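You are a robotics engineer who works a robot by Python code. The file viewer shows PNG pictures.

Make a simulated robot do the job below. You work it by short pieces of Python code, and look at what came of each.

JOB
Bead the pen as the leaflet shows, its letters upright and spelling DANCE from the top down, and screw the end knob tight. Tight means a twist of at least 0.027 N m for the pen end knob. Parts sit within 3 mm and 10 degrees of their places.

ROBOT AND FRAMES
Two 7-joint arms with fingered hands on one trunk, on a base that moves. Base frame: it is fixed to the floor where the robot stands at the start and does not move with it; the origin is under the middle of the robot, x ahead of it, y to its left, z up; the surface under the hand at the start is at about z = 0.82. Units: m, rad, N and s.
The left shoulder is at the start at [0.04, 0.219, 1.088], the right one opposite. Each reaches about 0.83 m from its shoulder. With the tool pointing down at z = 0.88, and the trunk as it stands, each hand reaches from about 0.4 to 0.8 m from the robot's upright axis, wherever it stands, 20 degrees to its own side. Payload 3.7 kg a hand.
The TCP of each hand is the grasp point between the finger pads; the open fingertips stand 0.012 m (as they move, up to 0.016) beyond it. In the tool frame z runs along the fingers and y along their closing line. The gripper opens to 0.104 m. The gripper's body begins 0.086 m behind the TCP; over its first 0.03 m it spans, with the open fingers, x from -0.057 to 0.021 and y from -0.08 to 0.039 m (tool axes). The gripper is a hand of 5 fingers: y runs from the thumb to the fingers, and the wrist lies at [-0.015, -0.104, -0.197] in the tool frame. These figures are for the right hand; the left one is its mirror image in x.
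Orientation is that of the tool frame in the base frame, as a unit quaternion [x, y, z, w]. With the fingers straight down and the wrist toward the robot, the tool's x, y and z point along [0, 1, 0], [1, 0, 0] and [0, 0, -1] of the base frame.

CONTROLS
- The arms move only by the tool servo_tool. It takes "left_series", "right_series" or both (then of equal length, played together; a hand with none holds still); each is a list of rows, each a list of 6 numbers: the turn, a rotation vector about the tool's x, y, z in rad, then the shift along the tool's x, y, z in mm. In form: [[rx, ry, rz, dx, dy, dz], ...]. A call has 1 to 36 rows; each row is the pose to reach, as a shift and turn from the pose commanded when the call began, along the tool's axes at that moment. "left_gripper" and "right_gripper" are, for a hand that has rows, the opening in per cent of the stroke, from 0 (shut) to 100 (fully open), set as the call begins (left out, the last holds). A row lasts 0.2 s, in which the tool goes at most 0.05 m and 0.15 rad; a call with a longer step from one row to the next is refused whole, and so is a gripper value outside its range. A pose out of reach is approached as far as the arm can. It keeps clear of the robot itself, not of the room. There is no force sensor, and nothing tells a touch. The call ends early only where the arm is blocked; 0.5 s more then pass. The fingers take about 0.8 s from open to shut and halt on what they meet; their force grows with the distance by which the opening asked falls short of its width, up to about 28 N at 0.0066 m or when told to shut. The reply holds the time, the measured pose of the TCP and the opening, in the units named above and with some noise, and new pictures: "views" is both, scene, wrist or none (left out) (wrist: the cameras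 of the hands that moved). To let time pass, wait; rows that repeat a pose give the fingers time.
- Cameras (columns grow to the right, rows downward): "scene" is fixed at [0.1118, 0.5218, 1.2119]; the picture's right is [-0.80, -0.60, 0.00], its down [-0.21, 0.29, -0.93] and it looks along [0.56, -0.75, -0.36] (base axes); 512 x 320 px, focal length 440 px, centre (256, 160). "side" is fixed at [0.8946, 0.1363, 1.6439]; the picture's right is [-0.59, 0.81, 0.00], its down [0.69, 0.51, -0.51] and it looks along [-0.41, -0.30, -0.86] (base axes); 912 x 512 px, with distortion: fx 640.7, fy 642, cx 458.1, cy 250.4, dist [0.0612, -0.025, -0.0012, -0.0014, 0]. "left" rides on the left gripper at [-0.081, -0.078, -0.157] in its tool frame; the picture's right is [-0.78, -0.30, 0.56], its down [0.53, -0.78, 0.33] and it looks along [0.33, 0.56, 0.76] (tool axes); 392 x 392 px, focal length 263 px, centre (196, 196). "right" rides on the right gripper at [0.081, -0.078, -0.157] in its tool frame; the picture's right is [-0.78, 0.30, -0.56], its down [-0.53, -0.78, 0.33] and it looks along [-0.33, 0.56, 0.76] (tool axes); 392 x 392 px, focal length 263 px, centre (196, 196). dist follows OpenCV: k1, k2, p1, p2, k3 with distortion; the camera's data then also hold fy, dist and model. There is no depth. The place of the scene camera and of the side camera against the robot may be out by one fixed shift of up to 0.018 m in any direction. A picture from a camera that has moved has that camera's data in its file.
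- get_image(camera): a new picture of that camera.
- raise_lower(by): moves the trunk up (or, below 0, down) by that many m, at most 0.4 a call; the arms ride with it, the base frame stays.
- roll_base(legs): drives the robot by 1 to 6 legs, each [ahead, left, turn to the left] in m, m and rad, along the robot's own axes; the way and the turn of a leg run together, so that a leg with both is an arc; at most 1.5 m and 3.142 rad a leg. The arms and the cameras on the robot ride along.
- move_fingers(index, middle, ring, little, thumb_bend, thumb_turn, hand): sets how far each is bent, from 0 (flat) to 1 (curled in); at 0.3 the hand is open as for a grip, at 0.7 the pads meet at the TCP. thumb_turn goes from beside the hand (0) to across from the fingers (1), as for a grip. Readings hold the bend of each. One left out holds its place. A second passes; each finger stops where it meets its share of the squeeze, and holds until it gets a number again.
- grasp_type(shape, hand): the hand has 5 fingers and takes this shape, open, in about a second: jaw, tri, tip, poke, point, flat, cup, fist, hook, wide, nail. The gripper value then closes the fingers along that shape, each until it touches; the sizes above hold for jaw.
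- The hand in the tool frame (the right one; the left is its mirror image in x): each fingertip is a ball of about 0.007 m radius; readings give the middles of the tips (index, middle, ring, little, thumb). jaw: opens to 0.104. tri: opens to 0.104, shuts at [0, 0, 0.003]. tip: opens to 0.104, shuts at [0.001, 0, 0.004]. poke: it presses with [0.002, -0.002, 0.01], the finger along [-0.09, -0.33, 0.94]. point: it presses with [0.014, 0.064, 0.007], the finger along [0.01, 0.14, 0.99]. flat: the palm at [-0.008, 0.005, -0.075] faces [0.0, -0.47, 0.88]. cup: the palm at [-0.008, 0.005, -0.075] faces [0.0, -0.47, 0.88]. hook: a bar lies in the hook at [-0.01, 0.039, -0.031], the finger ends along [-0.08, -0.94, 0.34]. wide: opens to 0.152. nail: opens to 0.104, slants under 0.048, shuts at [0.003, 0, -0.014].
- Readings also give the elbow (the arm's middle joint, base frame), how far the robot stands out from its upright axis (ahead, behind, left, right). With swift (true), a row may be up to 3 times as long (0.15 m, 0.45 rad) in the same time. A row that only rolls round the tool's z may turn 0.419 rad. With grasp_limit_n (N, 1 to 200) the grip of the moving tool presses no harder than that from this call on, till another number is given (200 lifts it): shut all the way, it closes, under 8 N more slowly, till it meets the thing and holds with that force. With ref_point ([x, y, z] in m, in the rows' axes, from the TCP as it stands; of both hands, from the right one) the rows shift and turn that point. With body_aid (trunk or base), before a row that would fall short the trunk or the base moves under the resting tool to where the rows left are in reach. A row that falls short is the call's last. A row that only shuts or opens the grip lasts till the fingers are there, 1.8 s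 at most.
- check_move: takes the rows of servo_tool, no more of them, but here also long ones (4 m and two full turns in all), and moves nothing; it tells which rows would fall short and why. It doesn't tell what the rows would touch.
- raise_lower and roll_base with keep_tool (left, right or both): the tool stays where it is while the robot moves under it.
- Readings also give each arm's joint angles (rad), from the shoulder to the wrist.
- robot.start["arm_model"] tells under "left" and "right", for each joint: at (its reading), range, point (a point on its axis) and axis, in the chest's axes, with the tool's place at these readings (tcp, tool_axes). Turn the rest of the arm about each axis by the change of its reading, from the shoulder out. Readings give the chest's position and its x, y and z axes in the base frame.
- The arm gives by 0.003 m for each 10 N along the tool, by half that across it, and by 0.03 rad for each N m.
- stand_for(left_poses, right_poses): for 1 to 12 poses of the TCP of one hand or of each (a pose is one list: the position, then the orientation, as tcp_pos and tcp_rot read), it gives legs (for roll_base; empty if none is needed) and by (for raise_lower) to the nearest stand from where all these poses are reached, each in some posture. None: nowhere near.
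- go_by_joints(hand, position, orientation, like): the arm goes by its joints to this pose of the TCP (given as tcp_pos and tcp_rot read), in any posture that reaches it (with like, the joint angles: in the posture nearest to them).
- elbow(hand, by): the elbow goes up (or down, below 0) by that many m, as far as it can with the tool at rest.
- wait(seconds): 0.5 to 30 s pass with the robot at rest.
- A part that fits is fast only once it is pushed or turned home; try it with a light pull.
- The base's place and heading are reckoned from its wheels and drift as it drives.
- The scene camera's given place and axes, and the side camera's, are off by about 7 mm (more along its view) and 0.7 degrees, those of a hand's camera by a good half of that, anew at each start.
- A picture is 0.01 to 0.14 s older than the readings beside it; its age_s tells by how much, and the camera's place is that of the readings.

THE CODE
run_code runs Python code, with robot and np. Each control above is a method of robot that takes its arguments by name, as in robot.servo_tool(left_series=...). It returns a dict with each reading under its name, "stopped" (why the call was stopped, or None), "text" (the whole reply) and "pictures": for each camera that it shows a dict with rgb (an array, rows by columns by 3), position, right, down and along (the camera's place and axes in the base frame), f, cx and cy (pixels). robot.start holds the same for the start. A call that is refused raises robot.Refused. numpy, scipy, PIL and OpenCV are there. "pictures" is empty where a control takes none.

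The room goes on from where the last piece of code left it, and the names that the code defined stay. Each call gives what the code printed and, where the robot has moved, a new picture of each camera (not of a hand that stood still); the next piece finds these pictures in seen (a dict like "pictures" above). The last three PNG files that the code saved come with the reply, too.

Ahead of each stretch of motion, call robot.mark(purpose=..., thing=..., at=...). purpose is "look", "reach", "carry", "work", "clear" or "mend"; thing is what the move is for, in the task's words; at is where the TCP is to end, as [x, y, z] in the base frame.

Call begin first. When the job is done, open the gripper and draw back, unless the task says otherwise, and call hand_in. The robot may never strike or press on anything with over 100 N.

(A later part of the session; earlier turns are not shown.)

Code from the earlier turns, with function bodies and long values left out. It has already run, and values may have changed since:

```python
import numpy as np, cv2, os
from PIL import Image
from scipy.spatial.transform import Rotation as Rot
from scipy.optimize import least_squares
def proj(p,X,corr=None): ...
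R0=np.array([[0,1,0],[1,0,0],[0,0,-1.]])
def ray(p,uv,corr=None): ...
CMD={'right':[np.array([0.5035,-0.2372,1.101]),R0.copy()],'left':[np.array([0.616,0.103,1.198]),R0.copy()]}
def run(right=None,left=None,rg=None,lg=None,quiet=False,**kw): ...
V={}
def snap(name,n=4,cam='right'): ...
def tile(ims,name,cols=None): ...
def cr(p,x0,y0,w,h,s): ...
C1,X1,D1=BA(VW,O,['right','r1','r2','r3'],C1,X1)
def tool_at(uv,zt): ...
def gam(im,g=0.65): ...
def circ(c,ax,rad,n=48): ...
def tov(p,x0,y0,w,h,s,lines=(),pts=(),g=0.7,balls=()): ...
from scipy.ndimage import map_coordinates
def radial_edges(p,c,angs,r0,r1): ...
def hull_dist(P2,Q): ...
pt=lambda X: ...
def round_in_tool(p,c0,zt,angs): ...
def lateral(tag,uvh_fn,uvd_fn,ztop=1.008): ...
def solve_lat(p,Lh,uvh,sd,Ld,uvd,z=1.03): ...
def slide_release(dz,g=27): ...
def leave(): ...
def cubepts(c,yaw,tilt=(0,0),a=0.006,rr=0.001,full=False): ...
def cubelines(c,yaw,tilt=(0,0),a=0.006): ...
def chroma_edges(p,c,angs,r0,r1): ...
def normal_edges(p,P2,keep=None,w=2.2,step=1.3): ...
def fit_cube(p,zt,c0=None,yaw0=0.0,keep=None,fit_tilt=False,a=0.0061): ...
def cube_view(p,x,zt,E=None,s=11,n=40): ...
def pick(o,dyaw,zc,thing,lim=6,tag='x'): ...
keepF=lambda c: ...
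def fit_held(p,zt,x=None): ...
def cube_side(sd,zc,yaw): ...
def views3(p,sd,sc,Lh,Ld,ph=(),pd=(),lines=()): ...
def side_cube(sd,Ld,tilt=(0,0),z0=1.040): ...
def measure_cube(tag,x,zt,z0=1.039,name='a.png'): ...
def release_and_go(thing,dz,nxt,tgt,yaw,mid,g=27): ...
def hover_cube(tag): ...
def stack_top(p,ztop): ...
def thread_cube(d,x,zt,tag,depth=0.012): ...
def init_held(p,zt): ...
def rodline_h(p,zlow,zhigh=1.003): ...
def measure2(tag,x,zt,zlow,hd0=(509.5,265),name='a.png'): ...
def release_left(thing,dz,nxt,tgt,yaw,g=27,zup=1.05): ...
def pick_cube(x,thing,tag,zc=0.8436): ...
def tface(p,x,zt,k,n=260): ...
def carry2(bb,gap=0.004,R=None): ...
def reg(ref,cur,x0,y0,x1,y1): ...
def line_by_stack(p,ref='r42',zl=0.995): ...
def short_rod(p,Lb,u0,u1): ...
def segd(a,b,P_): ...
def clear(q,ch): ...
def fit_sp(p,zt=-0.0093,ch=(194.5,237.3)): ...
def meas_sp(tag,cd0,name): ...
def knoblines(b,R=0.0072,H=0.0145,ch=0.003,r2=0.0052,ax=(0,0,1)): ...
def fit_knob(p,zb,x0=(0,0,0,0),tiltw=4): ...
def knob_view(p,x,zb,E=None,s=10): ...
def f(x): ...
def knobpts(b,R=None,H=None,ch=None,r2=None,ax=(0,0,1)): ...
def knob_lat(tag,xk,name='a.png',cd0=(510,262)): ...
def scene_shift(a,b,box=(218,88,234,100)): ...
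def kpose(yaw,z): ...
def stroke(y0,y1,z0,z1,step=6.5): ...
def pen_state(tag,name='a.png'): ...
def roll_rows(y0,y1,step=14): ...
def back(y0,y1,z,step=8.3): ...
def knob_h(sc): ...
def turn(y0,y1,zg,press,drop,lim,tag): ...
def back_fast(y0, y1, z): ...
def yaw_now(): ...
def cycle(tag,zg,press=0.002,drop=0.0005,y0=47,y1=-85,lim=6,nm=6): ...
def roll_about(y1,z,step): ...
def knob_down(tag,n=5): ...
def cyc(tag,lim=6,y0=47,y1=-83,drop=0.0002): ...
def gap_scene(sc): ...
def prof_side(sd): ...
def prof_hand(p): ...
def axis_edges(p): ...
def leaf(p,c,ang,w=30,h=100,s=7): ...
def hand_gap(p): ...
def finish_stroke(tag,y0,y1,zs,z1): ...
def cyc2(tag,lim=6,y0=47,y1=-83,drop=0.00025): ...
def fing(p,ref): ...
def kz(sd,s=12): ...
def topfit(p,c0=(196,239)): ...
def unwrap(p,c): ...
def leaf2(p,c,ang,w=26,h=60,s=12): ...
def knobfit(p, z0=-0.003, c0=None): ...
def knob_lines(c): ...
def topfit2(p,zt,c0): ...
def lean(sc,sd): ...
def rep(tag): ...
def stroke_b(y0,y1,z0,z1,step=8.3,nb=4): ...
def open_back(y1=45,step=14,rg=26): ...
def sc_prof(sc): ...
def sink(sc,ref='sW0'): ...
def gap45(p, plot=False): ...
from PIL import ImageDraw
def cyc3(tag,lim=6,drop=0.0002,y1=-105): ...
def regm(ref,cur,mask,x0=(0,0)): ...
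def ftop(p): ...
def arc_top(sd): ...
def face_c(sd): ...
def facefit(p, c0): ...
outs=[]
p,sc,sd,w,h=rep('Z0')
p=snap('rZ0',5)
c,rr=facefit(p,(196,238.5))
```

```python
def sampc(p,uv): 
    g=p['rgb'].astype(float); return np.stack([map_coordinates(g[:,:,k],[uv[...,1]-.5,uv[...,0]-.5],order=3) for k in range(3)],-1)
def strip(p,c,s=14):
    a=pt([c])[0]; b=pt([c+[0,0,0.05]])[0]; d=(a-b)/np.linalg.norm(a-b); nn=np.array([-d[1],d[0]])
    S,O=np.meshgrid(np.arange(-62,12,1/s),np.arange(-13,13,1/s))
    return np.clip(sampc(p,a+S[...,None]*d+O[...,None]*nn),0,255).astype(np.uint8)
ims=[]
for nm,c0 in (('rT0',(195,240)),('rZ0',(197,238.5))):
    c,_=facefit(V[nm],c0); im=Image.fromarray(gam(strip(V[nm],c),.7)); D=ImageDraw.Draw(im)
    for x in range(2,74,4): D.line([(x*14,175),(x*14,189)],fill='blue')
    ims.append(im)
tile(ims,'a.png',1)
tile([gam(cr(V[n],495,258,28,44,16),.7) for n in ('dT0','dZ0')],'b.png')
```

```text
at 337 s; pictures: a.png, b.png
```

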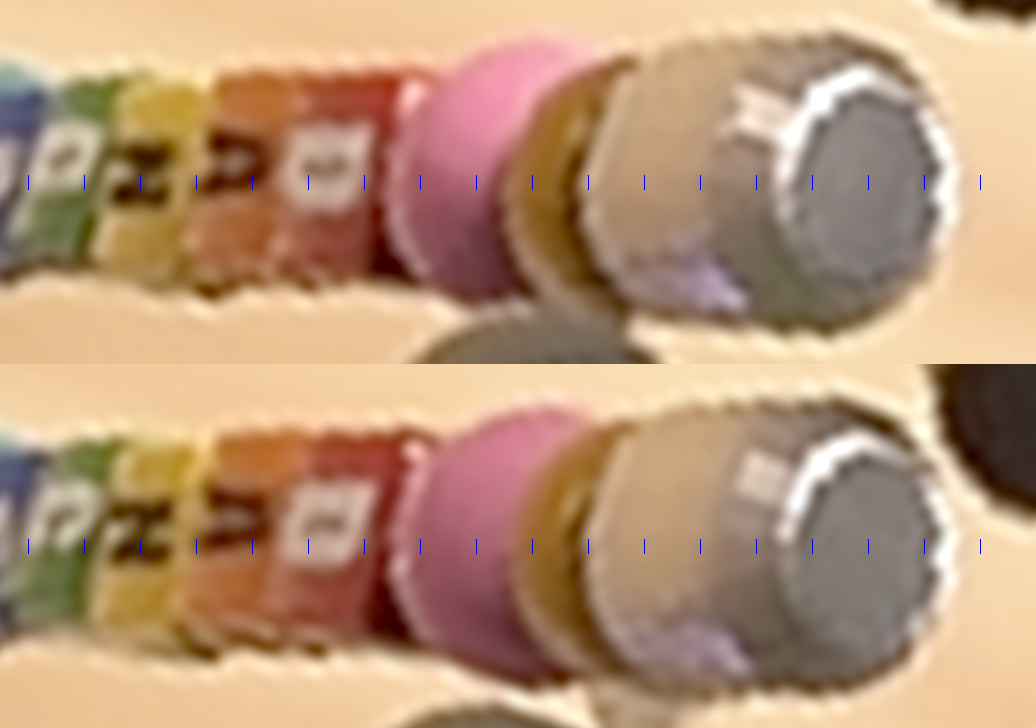

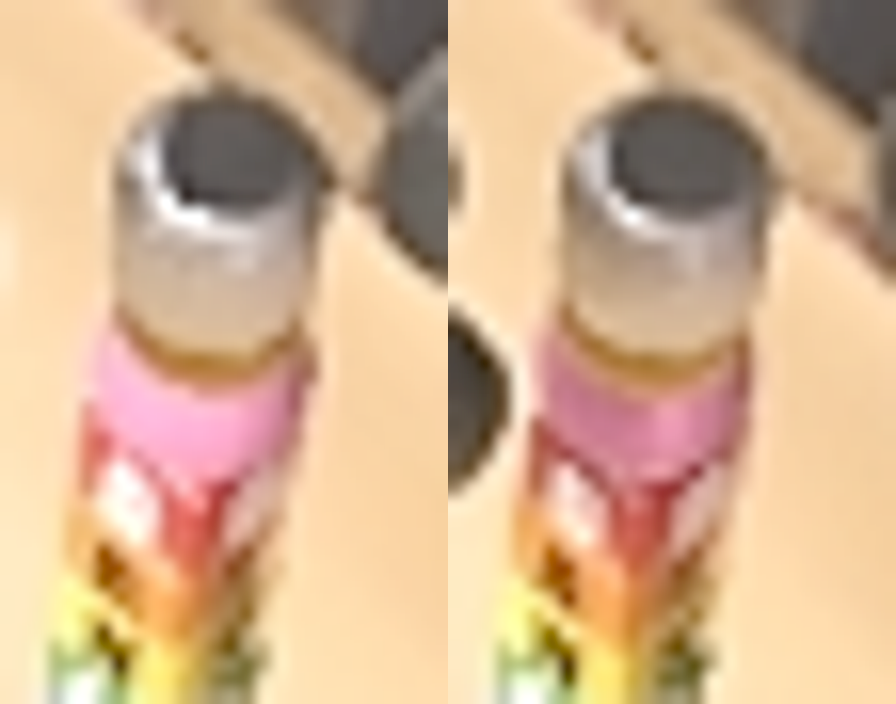

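```python
ims=[]
for n in ['dT0','dT1','dT2','dT3','dT4','dT5','dT6','dT7','dU0','dW2b','dW3','dW4','dY0','dY1','dZ0']:
    im=Image.fromarray(np.array(cr(V[n],490,280,26,60,9))); ImageDraw.Draw(im).text((2,2),n,fill='blue'); ims.append(im)
tile(ims,'a.png',8)
```

```text
at 337 s; pictures: a.png
```

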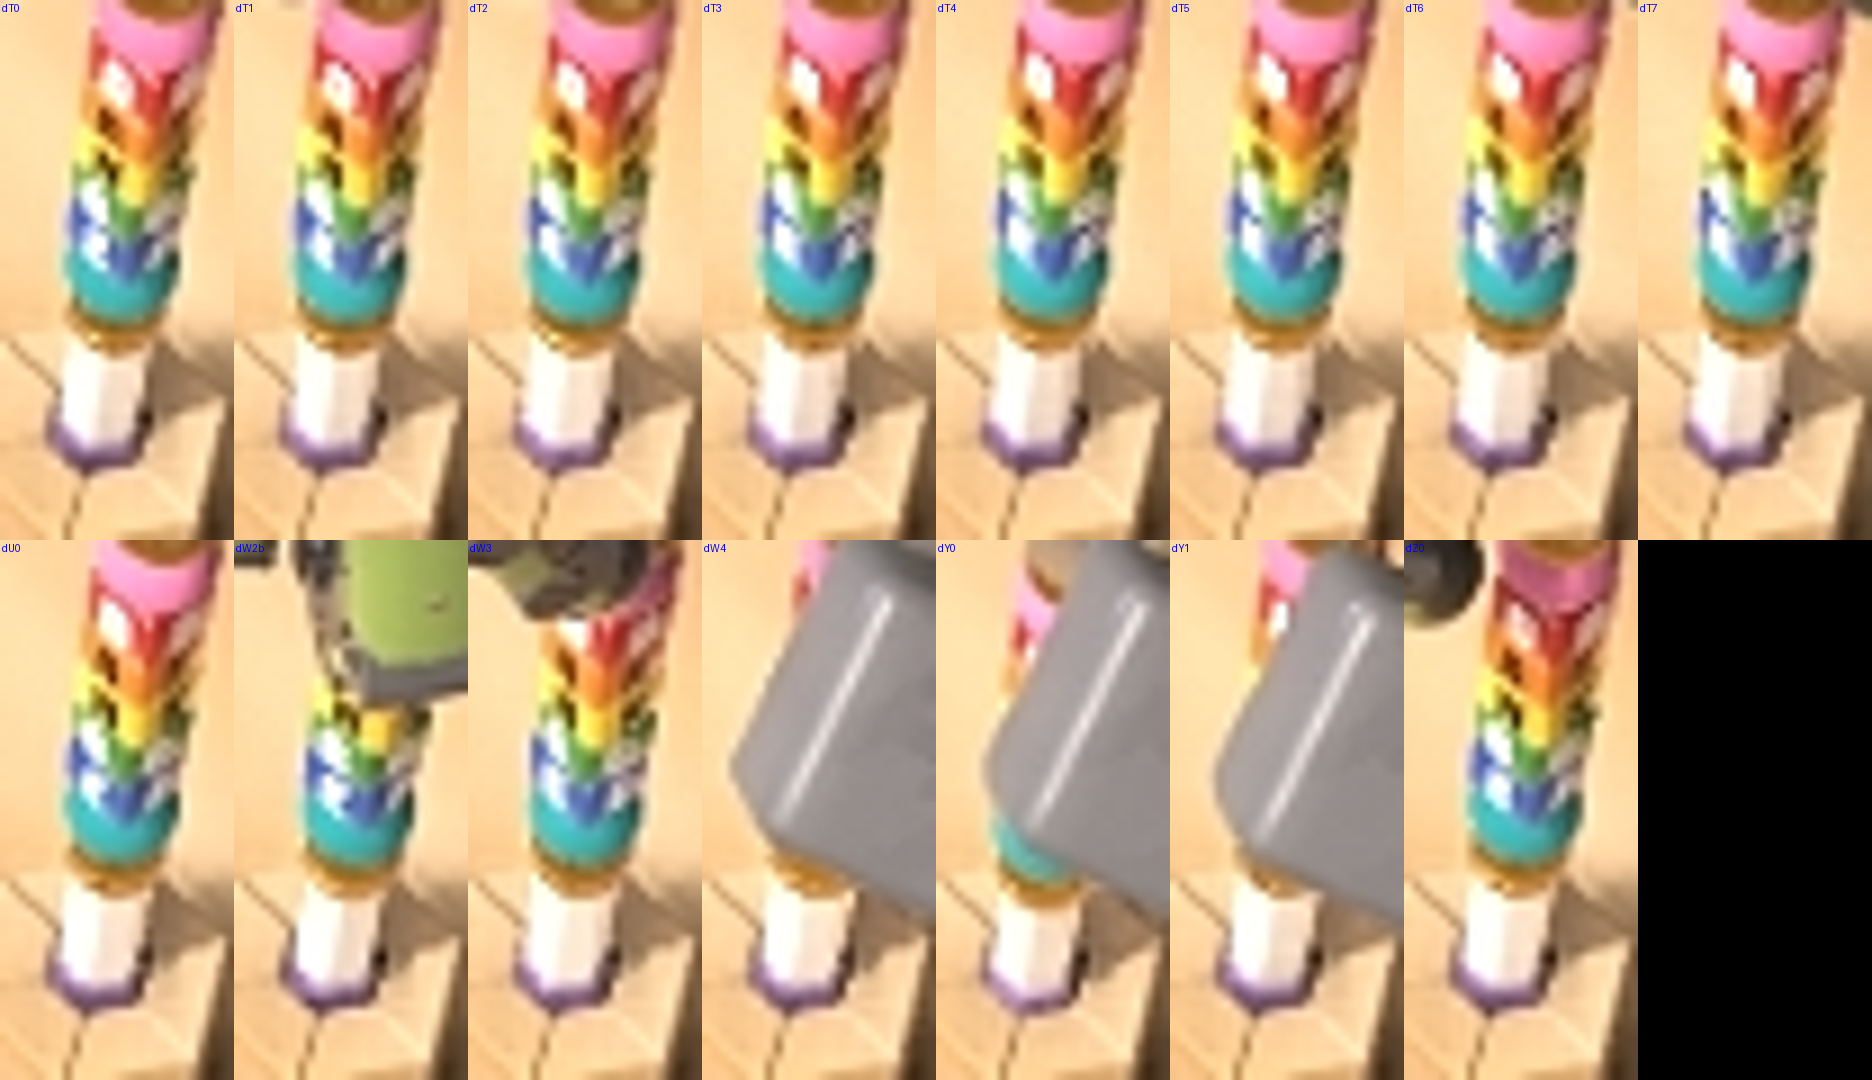

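```python
def unw(nm,c0,lab=''):
    p=V[nm]; c,rr=facefit(p,c0); c,rr=facefit(p,tuple(pt([c])[0])); u=unwrap(p,c); yw=Rot.from_matrix(Rot.from_quat(p['r']['right_tcp_rot']).as_matrix()@R0.T).as_euler('xyz',degrees=True)[2]
    print(nm,'yaw %.1f'%yw,(c*1000).round(2),round(rr*1000,2),pt([c]).round(2))
    u=u[6:]; v=u.mean(2); v=(v-np.percentile(v[:18,100:300],2))/(np.percentile(v[:18,100:300],99)-np.percentile(v[:18,100:300],2))
    im=Image.fromarray(cv2.resize((np.clip(v*0.8+0.1,0,1)*255).astype(np.uint8),None,fx=4,fy=1.8,interpolation=cv2.INTER_CUBIC)).convert('RGB'); D=ImageDraw.Draw(im)
    for a in range(0,340,36): D.line([(a*4,0),(a*4,5)],fill='red')
    D.text((2,10),nm+' %.0f'%yw,fill='blue'); return im
z=CMD['right'][0][2]
r=run([(CMD['right'][0],CMD['right'][1])],rg=0,grasp_limit_n=7,quiet=True); rep('Z1'); snap('rZ1',4)
for i,yw in enumerate((-48,-54,-60)):
    r=run([kpose(yw,z)],quiet=True); p,sc,sd,w,h=rep('Z%d'%(i+2)); snap('rZ%d'%(i+2),4)
    if np.abs(w).max()>2.5 or np.abs(h).max()>0.5: break
nms=[n for n in ['rZ0','rZ1','rZ2','rZ3','rZ4'] if n in V]
tile([unw(n,(197,238)) for n in nms],'a.png',1)
tile([gam(cr(V[n],172,222,40,34,9.5),.7) for n in nms]+[cr(V['d'+n[1:]],483,280,40,60,5.4) for n in nms],'b.png',len(nms))
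```

```text
Z1 t 338.3 yaw -42 tip mm [-0.41 -0.26] scene [ 0.23 -0.05] side [ 0.02 -0.09] holder [0.01 0.01] m-c [-0.  -0.   2.1] tips [[0.0091, 0.0078, 0.004], [-0.0086, 0.0102, 0.0038], [0.0001, -0.0126, 0.0033]]
Z2 t 339.0 yaw -48 tip mm [-1.36 -0.45] scene [0.66 0.06] side [ 0.21 -0.31] holder [-0.   -0.01] m-c [-0.8 -0.1  1.5] tips [[0.0091, 0.0078, 0.004], [-0.0086, 0.0102, 0.0038], [0.0001, -0.0126, 0.0033]]
Z3 t 339.7 yaw -54 tip mm [-0.47 -0.11] scene [ 0.22 -0.04] side [ 0.09 -0.05] holder [0.01 0.01] m-c [0.  0.7 0.8] tips [[0.0073, 0.0089, 0.0034], [-0.0076, 0.0102, 0.0041], [-0.001, -0.0128, 0.0033]]
Z4 t 340.4 yaw -60 tip mm [-0.11 -0.08] scene [0.07 0.  ] side [0.   0.01] holder [0.   0.01] m-c [0.2 0.4 0.8] tips [[0.0089, 0.0079, 0.0037], [-0.0092, 0.0104, 0.0035], [-0.0008, -0.0114, 0.0021]]
rZ0 yaw -41.8 [-1.84  2.05 -4.5 ] 4.49 [[198.32 238.17]]
rZ1 yaw -42.1 [-2.74  2.44 -4.5 ] 4.82 [[199.49 238.32]]
rZ2 yaw -47.8 [-2.69  2.21 -4.5 ] 4.66 [[199.34 238.57]]
rZ3 yaw -53.9 [-2.51  2.2  -4.5 ] 4.75 [[199.13 238.45]]
rZ4 yaw -60.1 [-2.44  3.11 -4.5 ] 4.72 [[199.42 237.28]]
at 340 s; pictures: scene, right, side, a.png, b.png
```

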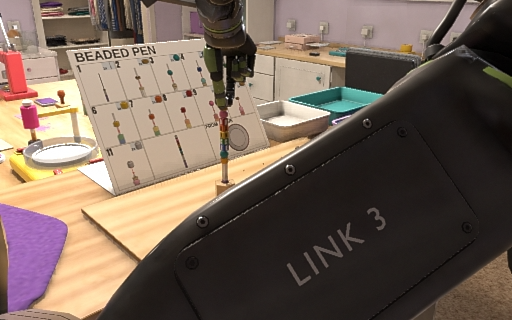

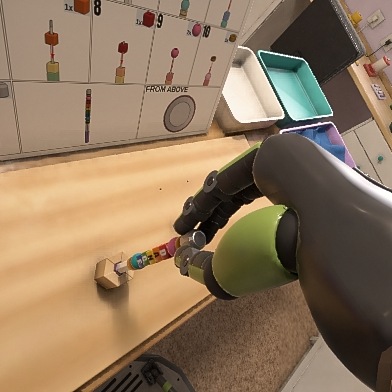

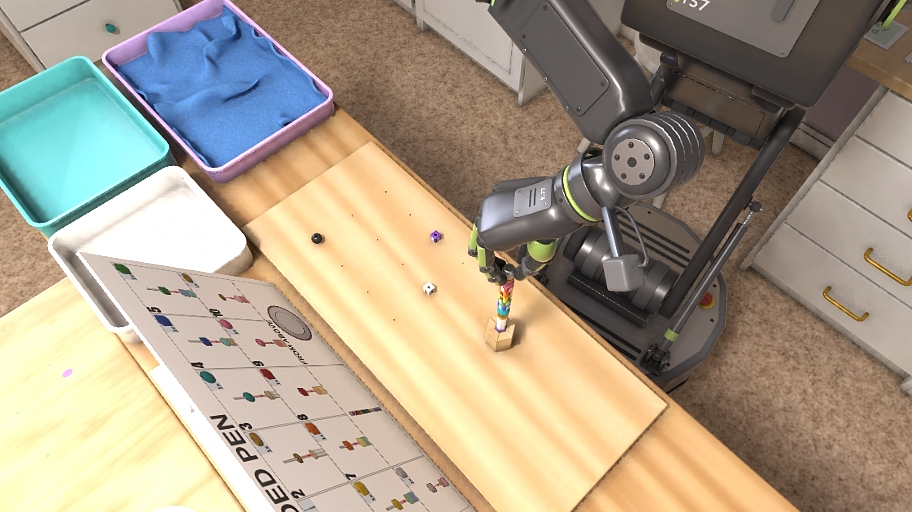

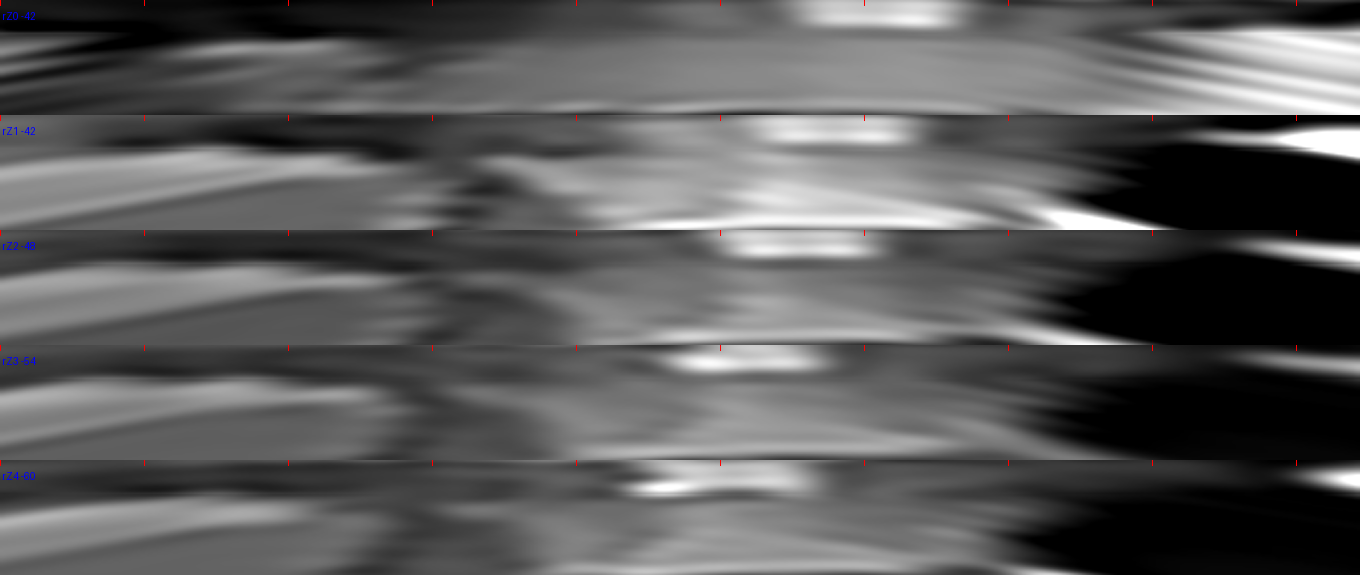

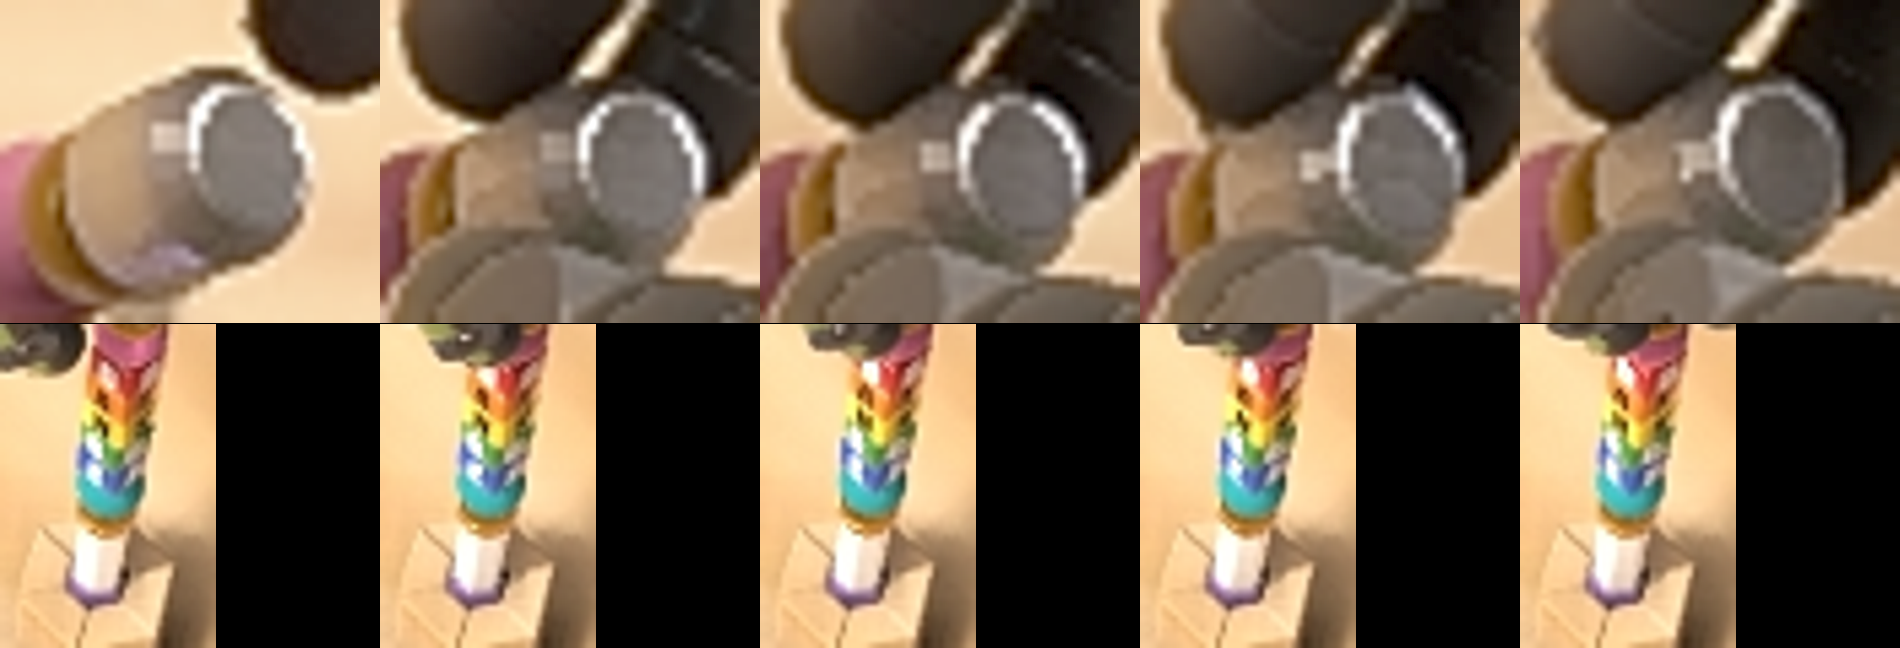

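```python
z=CMD['right'][0][2]
r=run([(CMD['right'][0],CMD['right'][1]),kpose(-65,z)],rg=0,grasp_limit_n=13,quiet=True); p,sc,sd,w,h=rep('Z5'); snap('rZ5',4)
bd=lambda sd:(reg(V['dU0'],sd,650,390,680,420).round(2),reg(V['dU0'],sd,360,132,390,158).round(2))
print('board corners',bd(sd))
for i,yw in enumerate((-71,-77)):
    if np.abs(w).max()>2.5 or np.abs(h).max()>0.5 or np.abs(bd(sd)).max()>1.0: print('halt'); break
    r=run([kpose(yw,z)],quiet=True); p,sc,sd,w,h=rep('Z%d'%(i+6)); snap('rZ%d'%(i+6),4); print('board corners',bd(sd))
nms=[n for n in ['rZ3','rZ4','rZ5','rZ6','rZ7'] if n in V]
tile([unw(n,(199,238)) for n in nms],'a.png',1)
tile([gam(cr(V[n],172,222,40,34,9.5),.7) for n in nms]+[cr(V['d'+n[1:]],483,280,40,60,5.4) for n in nms],'b.png',len(nms))
```

```text
Z5 t 341.2 yaw -65 tip mm [-0.03  0.  ] scene [0.01 0.01] side [0.01 0.01] holder [0.01 0.01] m-c [0.3 0.7 0.6] tips [[0.0088, 0.0071, 0.0031], [-0.0085, 0.0095, 0.0039], [-0.0014, -0.012, 0.0019]]
board corners (array([0.01, 0.01]), array([0.01, 0.01]))
Z6 t 341.9 yaw -71 tip mm [-0.26 -0.1 ] scene [ 0.13 -0.  ] side [ 0.03 -0.07] holder [-0.02 -0.01] m-c [-0.   0.3  0.9] tips [[0.0088, 0.0071, 0.0031], [-0.0085, 0.0095, 0.0039], [-0.0014, -0.012, 0.0019]]
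board corners (array([0.01, 0.01]), array([0.01, 0.01]))
Z7 t 342.5 yaw -77 tip mm [-0.1   0.06] scene [0.02 0.  ] side [ 0.05 -0.03] holder [-0.01 -0.01] m-c [0.2 0.5 0.7] tips [[0.0088, 0.0071, 0.0031], [-0.0089, 0.0107, 0.0036], [-0.0017, -0.0119, 0.0015]]
board corners (array([0.01, 0.01]), array([0.01, 0.01]))
rZ3 yaw -53.9 [-2.97  2.43 -4.5 ] 4.95 [[199.74 238.48]]
rZ4 yaw -60.1 [-3.21  2.78 -4.5 ] 5.08 [[200.15 238.22]]
rZ5 yaw -64.8 [-3.27  2.75 -4.5 ] 5.12 [[200.2  238.29]]
rZ6 yaw -70.9 [-3.22  2.86 -4.5 ] 5.07 [[200.19 238.12]]
rZ7 yaw -76.8 [-3.86  2.91 -4.5 ] 5.07 [[200.91 238.5 ]]
at 342 s; pictures: scene, right, side, a.png, b.png
```

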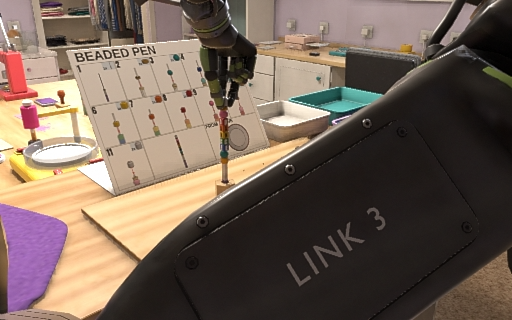

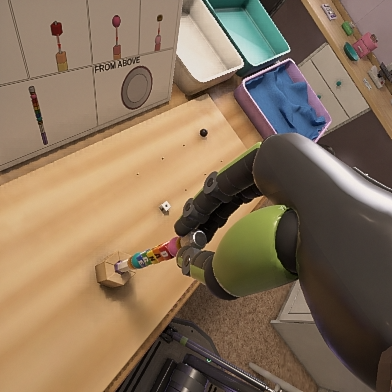

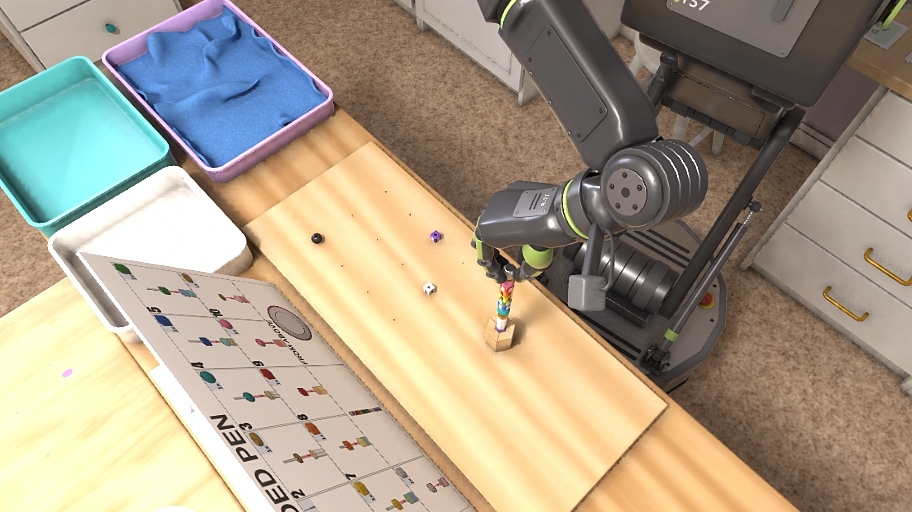

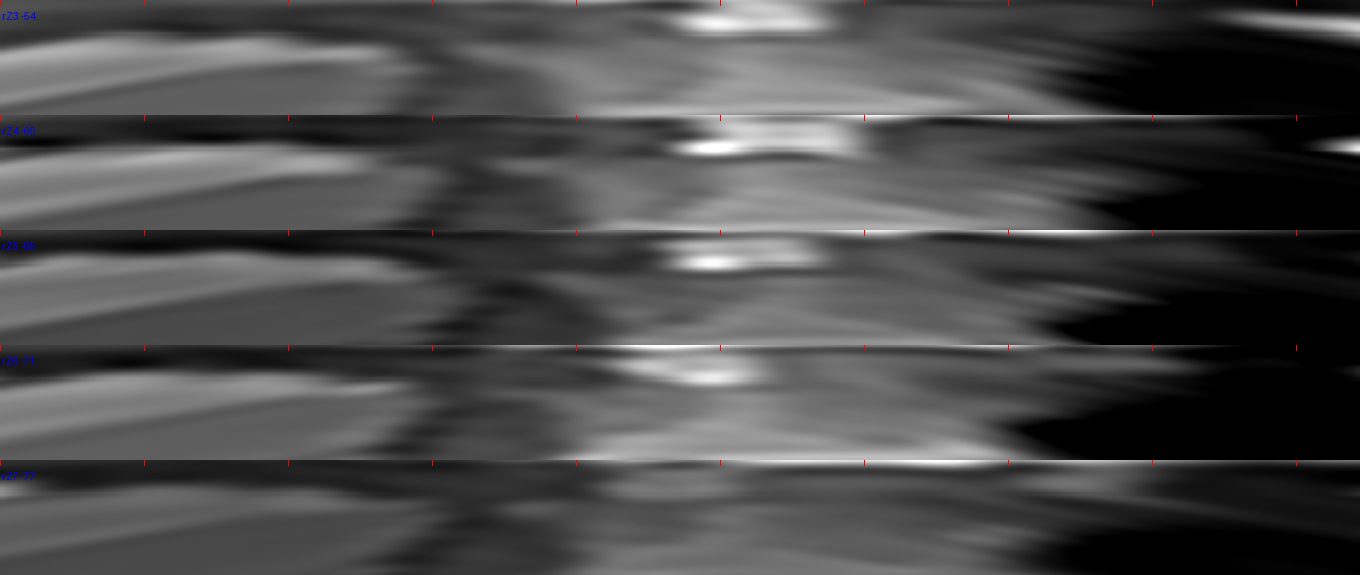

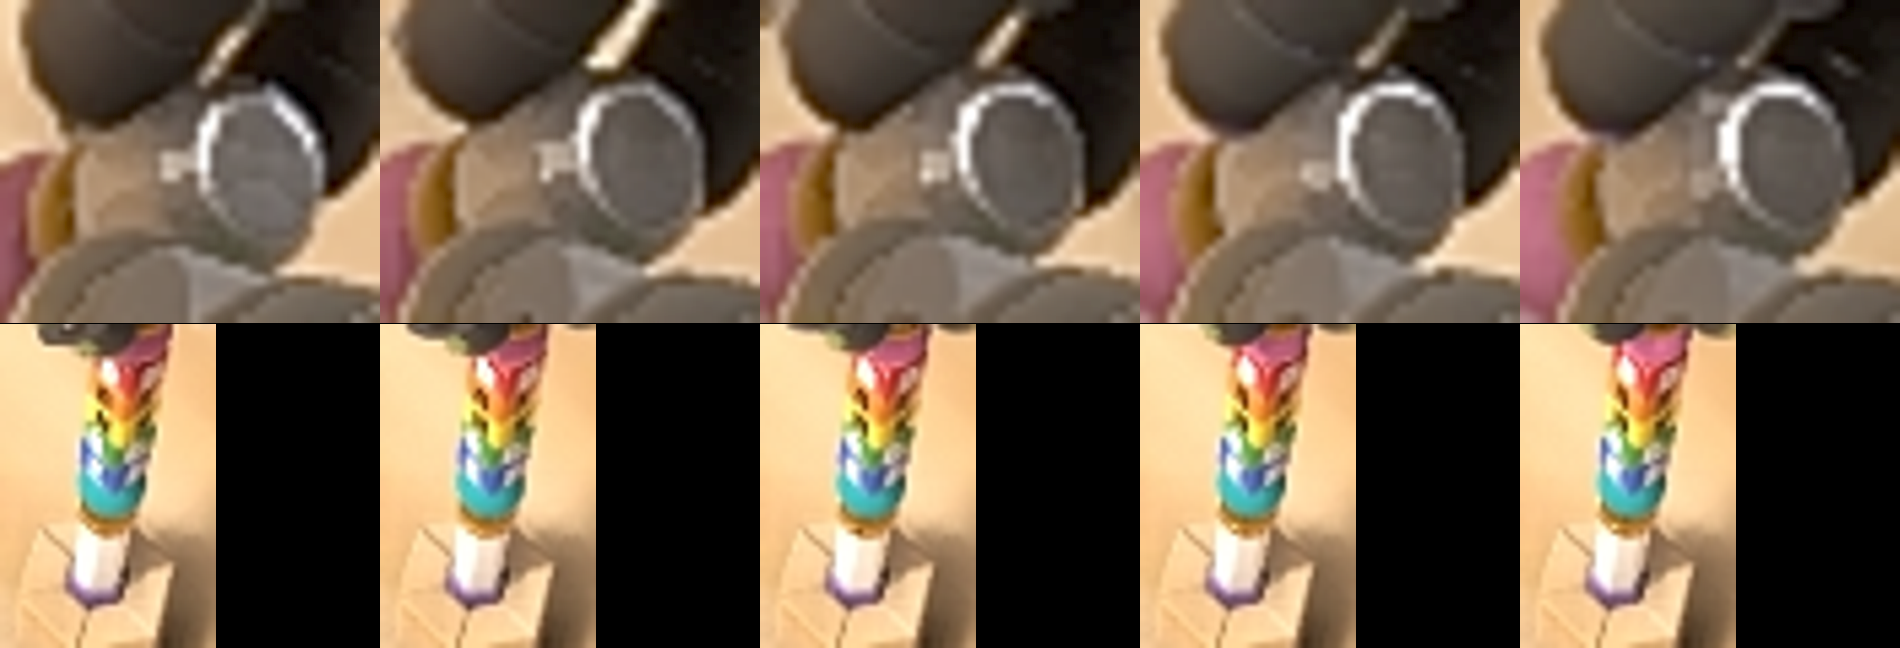

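```python
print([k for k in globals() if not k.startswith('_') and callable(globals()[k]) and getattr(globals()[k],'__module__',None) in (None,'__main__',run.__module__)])
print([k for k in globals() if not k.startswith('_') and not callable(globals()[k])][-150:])
ims=[]
for nm,box in (('rZ0',(110,95,50,65)),('rZ4',(63,82,50,65)),('rZ7',(14,82,50,65)),('rW3',(135,108,50,65))):
    ims.append(gam(cr(V[nm],*box,9),.7))
tile(ims,'a.png')
```

```text
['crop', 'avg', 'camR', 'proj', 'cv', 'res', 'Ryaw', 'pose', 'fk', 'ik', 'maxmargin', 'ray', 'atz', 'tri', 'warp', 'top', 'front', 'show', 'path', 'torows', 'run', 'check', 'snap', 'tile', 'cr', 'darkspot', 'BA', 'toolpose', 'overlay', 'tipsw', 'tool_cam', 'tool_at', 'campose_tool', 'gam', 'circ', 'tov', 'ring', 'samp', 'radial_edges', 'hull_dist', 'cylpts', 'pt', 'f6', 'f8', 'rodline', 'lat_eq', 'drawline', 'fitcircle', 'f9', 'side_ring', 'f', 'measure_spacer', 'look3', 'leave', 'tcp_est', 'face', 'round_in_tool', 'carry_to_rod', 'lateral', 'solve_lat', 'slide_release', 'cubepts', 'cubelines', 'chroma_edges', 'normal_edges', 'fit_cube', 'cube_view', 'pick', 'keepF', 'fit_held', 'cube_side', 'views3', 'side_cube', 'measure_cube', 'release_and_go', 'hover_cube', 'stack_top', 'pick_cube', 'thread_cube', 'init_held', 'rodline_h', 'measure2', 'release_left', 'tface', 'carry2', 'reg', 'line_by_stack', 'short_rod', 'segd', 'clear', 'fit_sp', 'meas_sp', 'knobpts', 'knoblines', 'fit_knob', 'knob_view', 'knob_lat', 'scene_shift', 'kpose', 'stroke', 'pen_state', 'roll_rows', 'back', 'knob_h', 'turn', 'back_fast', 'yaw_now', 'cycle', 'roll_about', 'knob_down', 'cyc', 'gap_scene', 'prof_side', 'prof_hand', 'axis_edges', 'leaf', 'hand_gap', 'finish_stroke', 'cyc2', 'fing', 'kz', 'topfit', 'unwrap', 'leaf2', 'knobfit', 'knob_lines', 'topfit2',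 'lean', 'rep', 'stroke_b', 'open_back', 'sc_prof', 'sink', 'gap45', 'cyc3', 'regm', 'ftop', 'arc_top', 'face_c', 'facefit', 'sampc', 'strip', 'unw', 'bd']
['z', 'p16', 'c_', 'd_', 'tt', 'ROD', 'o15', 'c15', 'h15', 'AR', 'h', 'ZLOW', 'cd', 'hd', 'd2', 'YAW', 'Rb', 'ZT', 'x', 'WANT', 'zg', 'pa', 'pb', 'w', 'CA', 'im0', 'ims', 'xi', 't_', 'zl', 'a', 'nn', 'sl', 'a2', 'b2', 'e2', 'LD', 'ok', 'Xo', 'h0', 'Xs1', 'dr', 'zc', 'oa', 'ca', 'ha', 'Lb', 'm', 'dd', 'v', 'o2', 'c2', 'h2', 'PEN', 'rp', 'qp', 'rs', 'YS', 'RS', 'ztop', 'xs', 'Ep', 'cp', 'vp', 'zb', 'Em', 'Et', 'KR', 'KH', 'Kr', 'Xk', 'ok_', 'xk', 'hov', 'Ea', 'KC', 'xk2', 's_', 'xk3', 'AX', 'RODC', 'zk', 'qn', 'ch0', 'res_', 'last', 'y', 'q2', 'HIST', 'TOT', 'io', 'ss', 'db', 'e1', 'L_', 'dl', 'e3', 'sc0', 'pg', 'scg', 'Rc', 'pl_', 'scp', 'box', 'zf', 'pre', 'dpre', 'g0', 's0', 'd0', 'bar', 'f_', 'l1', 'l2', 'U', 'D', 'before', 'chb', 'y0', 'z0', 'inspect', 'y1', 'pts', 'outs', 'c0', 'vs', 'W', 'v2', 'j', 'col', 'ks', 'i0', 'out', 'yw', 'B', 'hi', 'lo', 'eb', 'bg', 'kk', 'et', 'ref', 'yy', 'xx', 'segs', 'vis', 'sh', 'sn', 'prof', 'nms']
at 342 s; pictures: a.png
```

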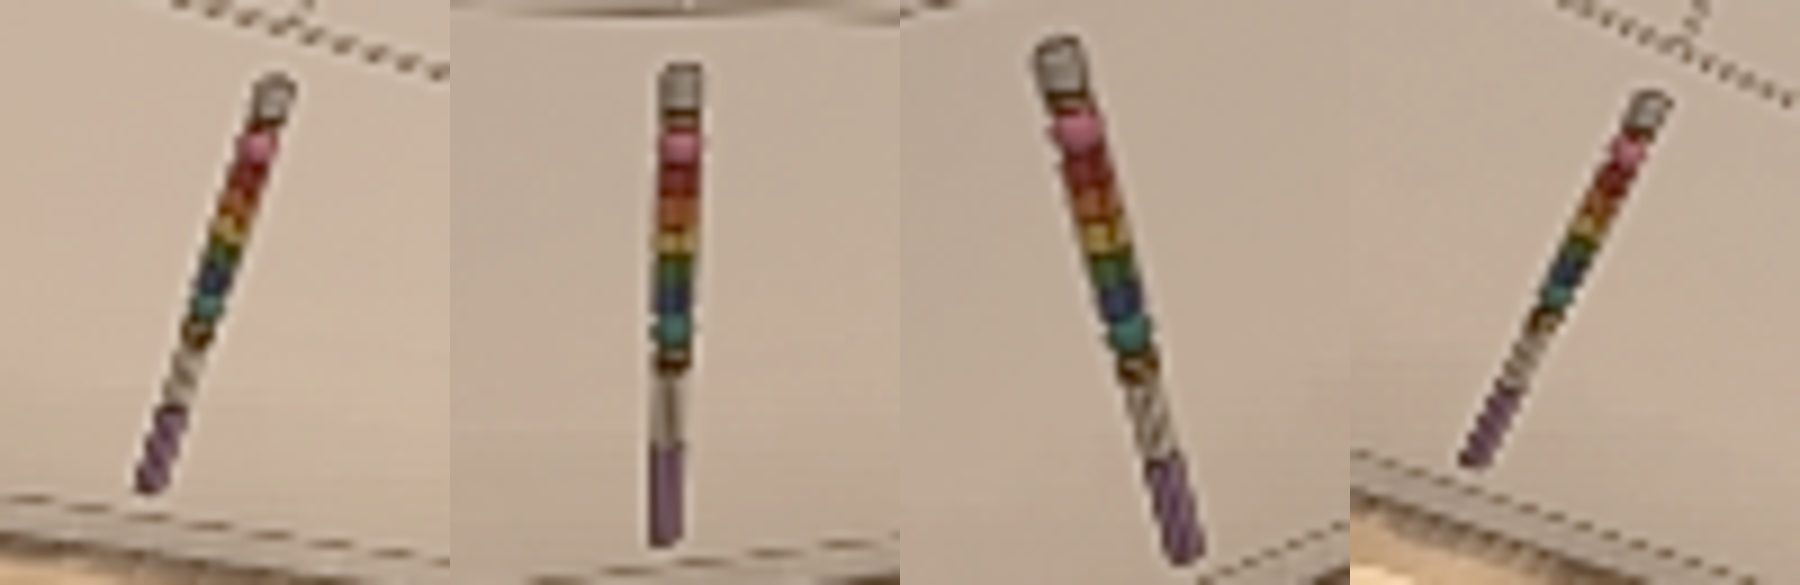

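```python
obs={'rZ0':((110+273/9,95+98/9),(110+150/9,95+485/9)),'rZ4':((63+232/9,82+88/9),(63+216/9,82+540/9)),'rZ7':((14+160/9,82+65/9),(14+283/9,82+555/9)),'rW3':((135+298/9,108+110/9),(135+125/9,108+460/9))}
def tri3(k):
    A_=np.zeros((3,3)); b_=np.zeros(3)
    for nm,o in obs.items():
        c,d=ray(V[nm],o[k],C1['right']); M=np.eye(3)-np.outer(d,d); A_+=M; b_+=M@c
    return np.linalg.solve(A_,b_)
Pt,Pb=tri3(0),tri3(1); print(Pt,Pb,np.linalg.norm(Pt-Pb))
e2=(Pb-Pt)/np.linalg.norm(Pb-Pt); e1=np.cross(e2,[0,0,1.]); e1/=np.linalg.norm(e1); 
if e1[1]>0: e1=-e1
org=(Pt+Pb)/2; print(e1,e2)
N=800; half=0.08
fr=[n for n in ['rZ4','rZ0','rZ1','rZ2','rZ3','rZ5','rZ6','rZ7','rT0','rT1','rT2','rT3','rT4','rT5','rT6','rT7','rU0','r61','rW3','rk0e','rk1e','rk2e','rk3','rk4e','rk4o','rk5e','rk5o','rk6e','rk6o','rk7e','rk7o','rk8e','rk8o','rk9e','rk9o','r67e','r67']]
def rect(p,H=None):
    g=(np.arange(N)+0.5)/N*2*half-half; U_,W_=np.meshgrid(np.arange(N)*1.0,np.arange(N)*1.0)
    if H is not None: U_,W_=H[0,0]*U_+H[0,1]*W_+H[0,2],H[1,0]*U_+H[1,1]*W_+H[1,2]
    X=org+(((U_+.5)/N*2-1)*half).reshape(-1,1)*e1+(((W_+.5)/N*2-1)*half).reshape(-1,1)*e2
    uv=(proj(p,X,C1['right'])-0.5).astype(np.float32)
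    im=cv2.remap(p['rgb'].astype(np.float32),uv[:,0].reshape(N,N),uv[:,1].reshape(N,N),cv2.INTER_CUBIC,borderMode=cv2.BORDER_REPLICATE)
    ok=((uv>1)&(uv<390)).all(1).reshape(N,N); return im,ok
def norm(im): return im/np.median(im[200:600,300:500].reshape(-1,3),0)
r0=norm(rect(V['rZ4'])[0]); acc=[]; Hs={}
msk=np.zeros((N,N),np.uint8); msk[90:720,330:470]=1
for nm in fr:
    im,ok=rect(V[nm])
    if not ok[130:660,360:440].all(): continue
    a=cv2.GaussianBlur(norm(im),(0,0),4); b=cv2.GaussianBlur(r0,(0,0),4)
    m=cv2.matchTemplate(a[60:740,300:500],b[120:680,350:450],cv2.TM_CCOEFF_NORMED); j,i=np.unravel_index(m.argmax(),m.shape)
    yy,xx=np.mgrid[120:680:3,355:445:3]; T=b[yy,xx]
    def f(x):
        X_=xx+x[0]+x[2]*(yy-400)/300; Y_=yy+x[1]+x[3]*(yy-400)/300
        return np.concatenate([(map_coordinates(a[:,:,k],[Y_,X_],order=1)-T[:,:,k]).ravel() for k in range(3)])
    x=least_squares(f,[i-50+.01,j-60+.01,0.01,0.01],diff_step=None,x_scale=1).x
    H=np.array([[1,x[2]/300,x[0]-x[2]*400/300],[0,1+x[3]/300,x[1]-x[3]*400/300]]); Hs[nm]=H
    acc.append(norm(rect(V[nm],H)[0]))
print(len(acc),list(Hs))
Mn=np.mean(acc,0); Sh=Mn+1.0*(Mn-cv2.GaussianBlur(Mn,(0,0),6))
toim=lambda A:(np.clip(A*0.85,0,1)**0.8*255).astype(np.uint8)
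tile([cv2.resize(toim(A[100:700,330:470]),None,fx=1.8,fy=1.8,interpolation=cv2.INTER_CUBIC) for A in (Mn,Sh)]+[cv2.resize(toim(Sh[120:330,340:460]),None,fx=5,fy=5,interpolation=cv2.INTER_CUBIC)],'a.png')
```

```text
[ 0.7948 -0.1066  0.8978] [ 0.7587 -0.0988  0.8395] 0.06902988183342232
[-0.2095 -0.9778  0.    ] [-0.5232  0.1121 -0.8448]
19 ['rZ4', 'rZ0', 'rZ1', 'rZ2', 'rZ3', 'rZ5', 'rZ6', 'rZ7', 'rT0', 'rT1', 'rT2', 'rT3', 'rT4', 'rT5', 'rT6', 'rT7', 'rU0', 'r61', 'rW3']
at 342 s; pictures: a.png
```

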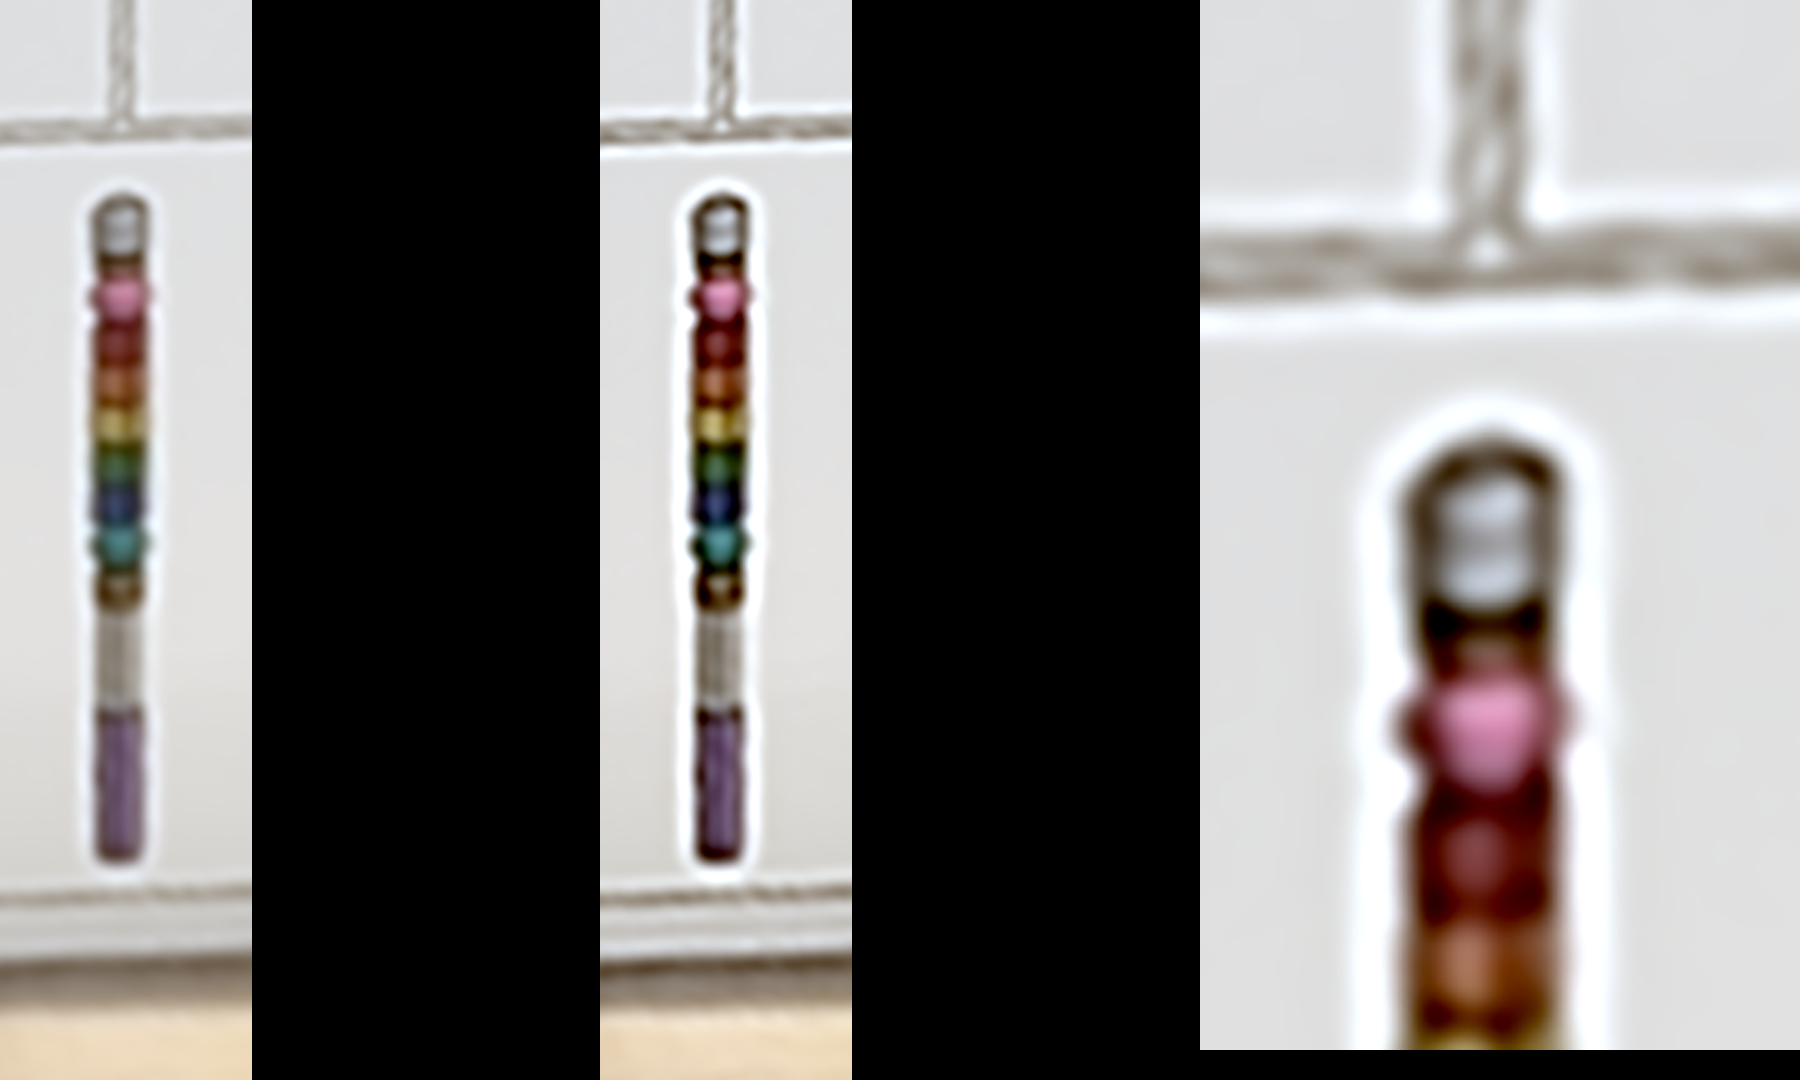

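```python
sc=V['sY1']
PX=np.array([0.5920,-0.0345])
print(proj(sc,np.r_[PX,1.022],C1['scene']),proj(sc,np.r_[PX,0.86],C1['scene']))
cam=np.array(sc['position']); vdir=np.r_[PX-cam[:2],0]; vdir/=np.linalg.norm(vdir); lat=np.array([vdir[1],-vdir[0],0])
zs=np.arange(1.04,0.84,-0.0002); ls=np.arange(-0.016,0.016,0.0002)
def rs_(p,cor):
    L_,Z_=np.meshgrid(ls,zs); X=np.r_[PX,0]+L_.reshape(-1,1)*lat+Z_.reshape(-1,1)*np.array([0,0,1.])
    uv=(proj(p,X,cor)-0.5).astype(np.float32)
    return cv2.remap(p['rgb'].astype(np.float32),uv[:,0].reshape(L_.shape),uv[:,1].reshape(L_.shape),cv2.INTER_CUBIC)
A=np.mean([rs_(V[n],C1['scene']) for n in ('sV1','sW0','sW5','sX0','sX1')],0)
im=Image.fromarray(gam(np.clip(A,0,255).astype(np.uint8),.65)).resize((240,1500),Image.BICUBIC); D=ImageDraw.Draw(im)
for z in np.arange(0.84,1.041,0.01): y=(1.04-z)/0.0002*1.5; D.line([(0,y),(25,y)],fill='blue'); D.text((0,y),'%.0f'%(z*1000),fill='blue')
im.save('a.png')
# profiles
pr=A[:,70:95].mean(1)
lf=Mn[:,388:403].mean(1)
W=Image.new('RGB',(1500,760),'white'); D=ImageDraw.Draw(W)
for j,col in enumerate(('red','green','blue')):
    D.line([(float((1.04-z)*7500),float(340-1.5*v)) for z,v in zip(zs,pr[:,j])],fill=col)
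    D.line([(float((i-180)*3.6),float(740-320*lf[i,j])) for i in range(180,596)],fill=col)
for z in np.arange(0.84,1.041,0.005): x=(1.04-z)*7500; D.line([(x,340),(x,350)],fill='black'); D.text((x,352),'%.0f'%(z*1000),fill='black')
for i in range(180,596,10): x=(i-180)*3.6; D.line([(x,735),(x,745)],fill='black'); D.text((x,747),str(i),fill='black')
W.save('b.png')
```

```text
[223.2528 102.0114] [225.2313 187.8836]
at 342 s; pictures: a.png, b.png
```

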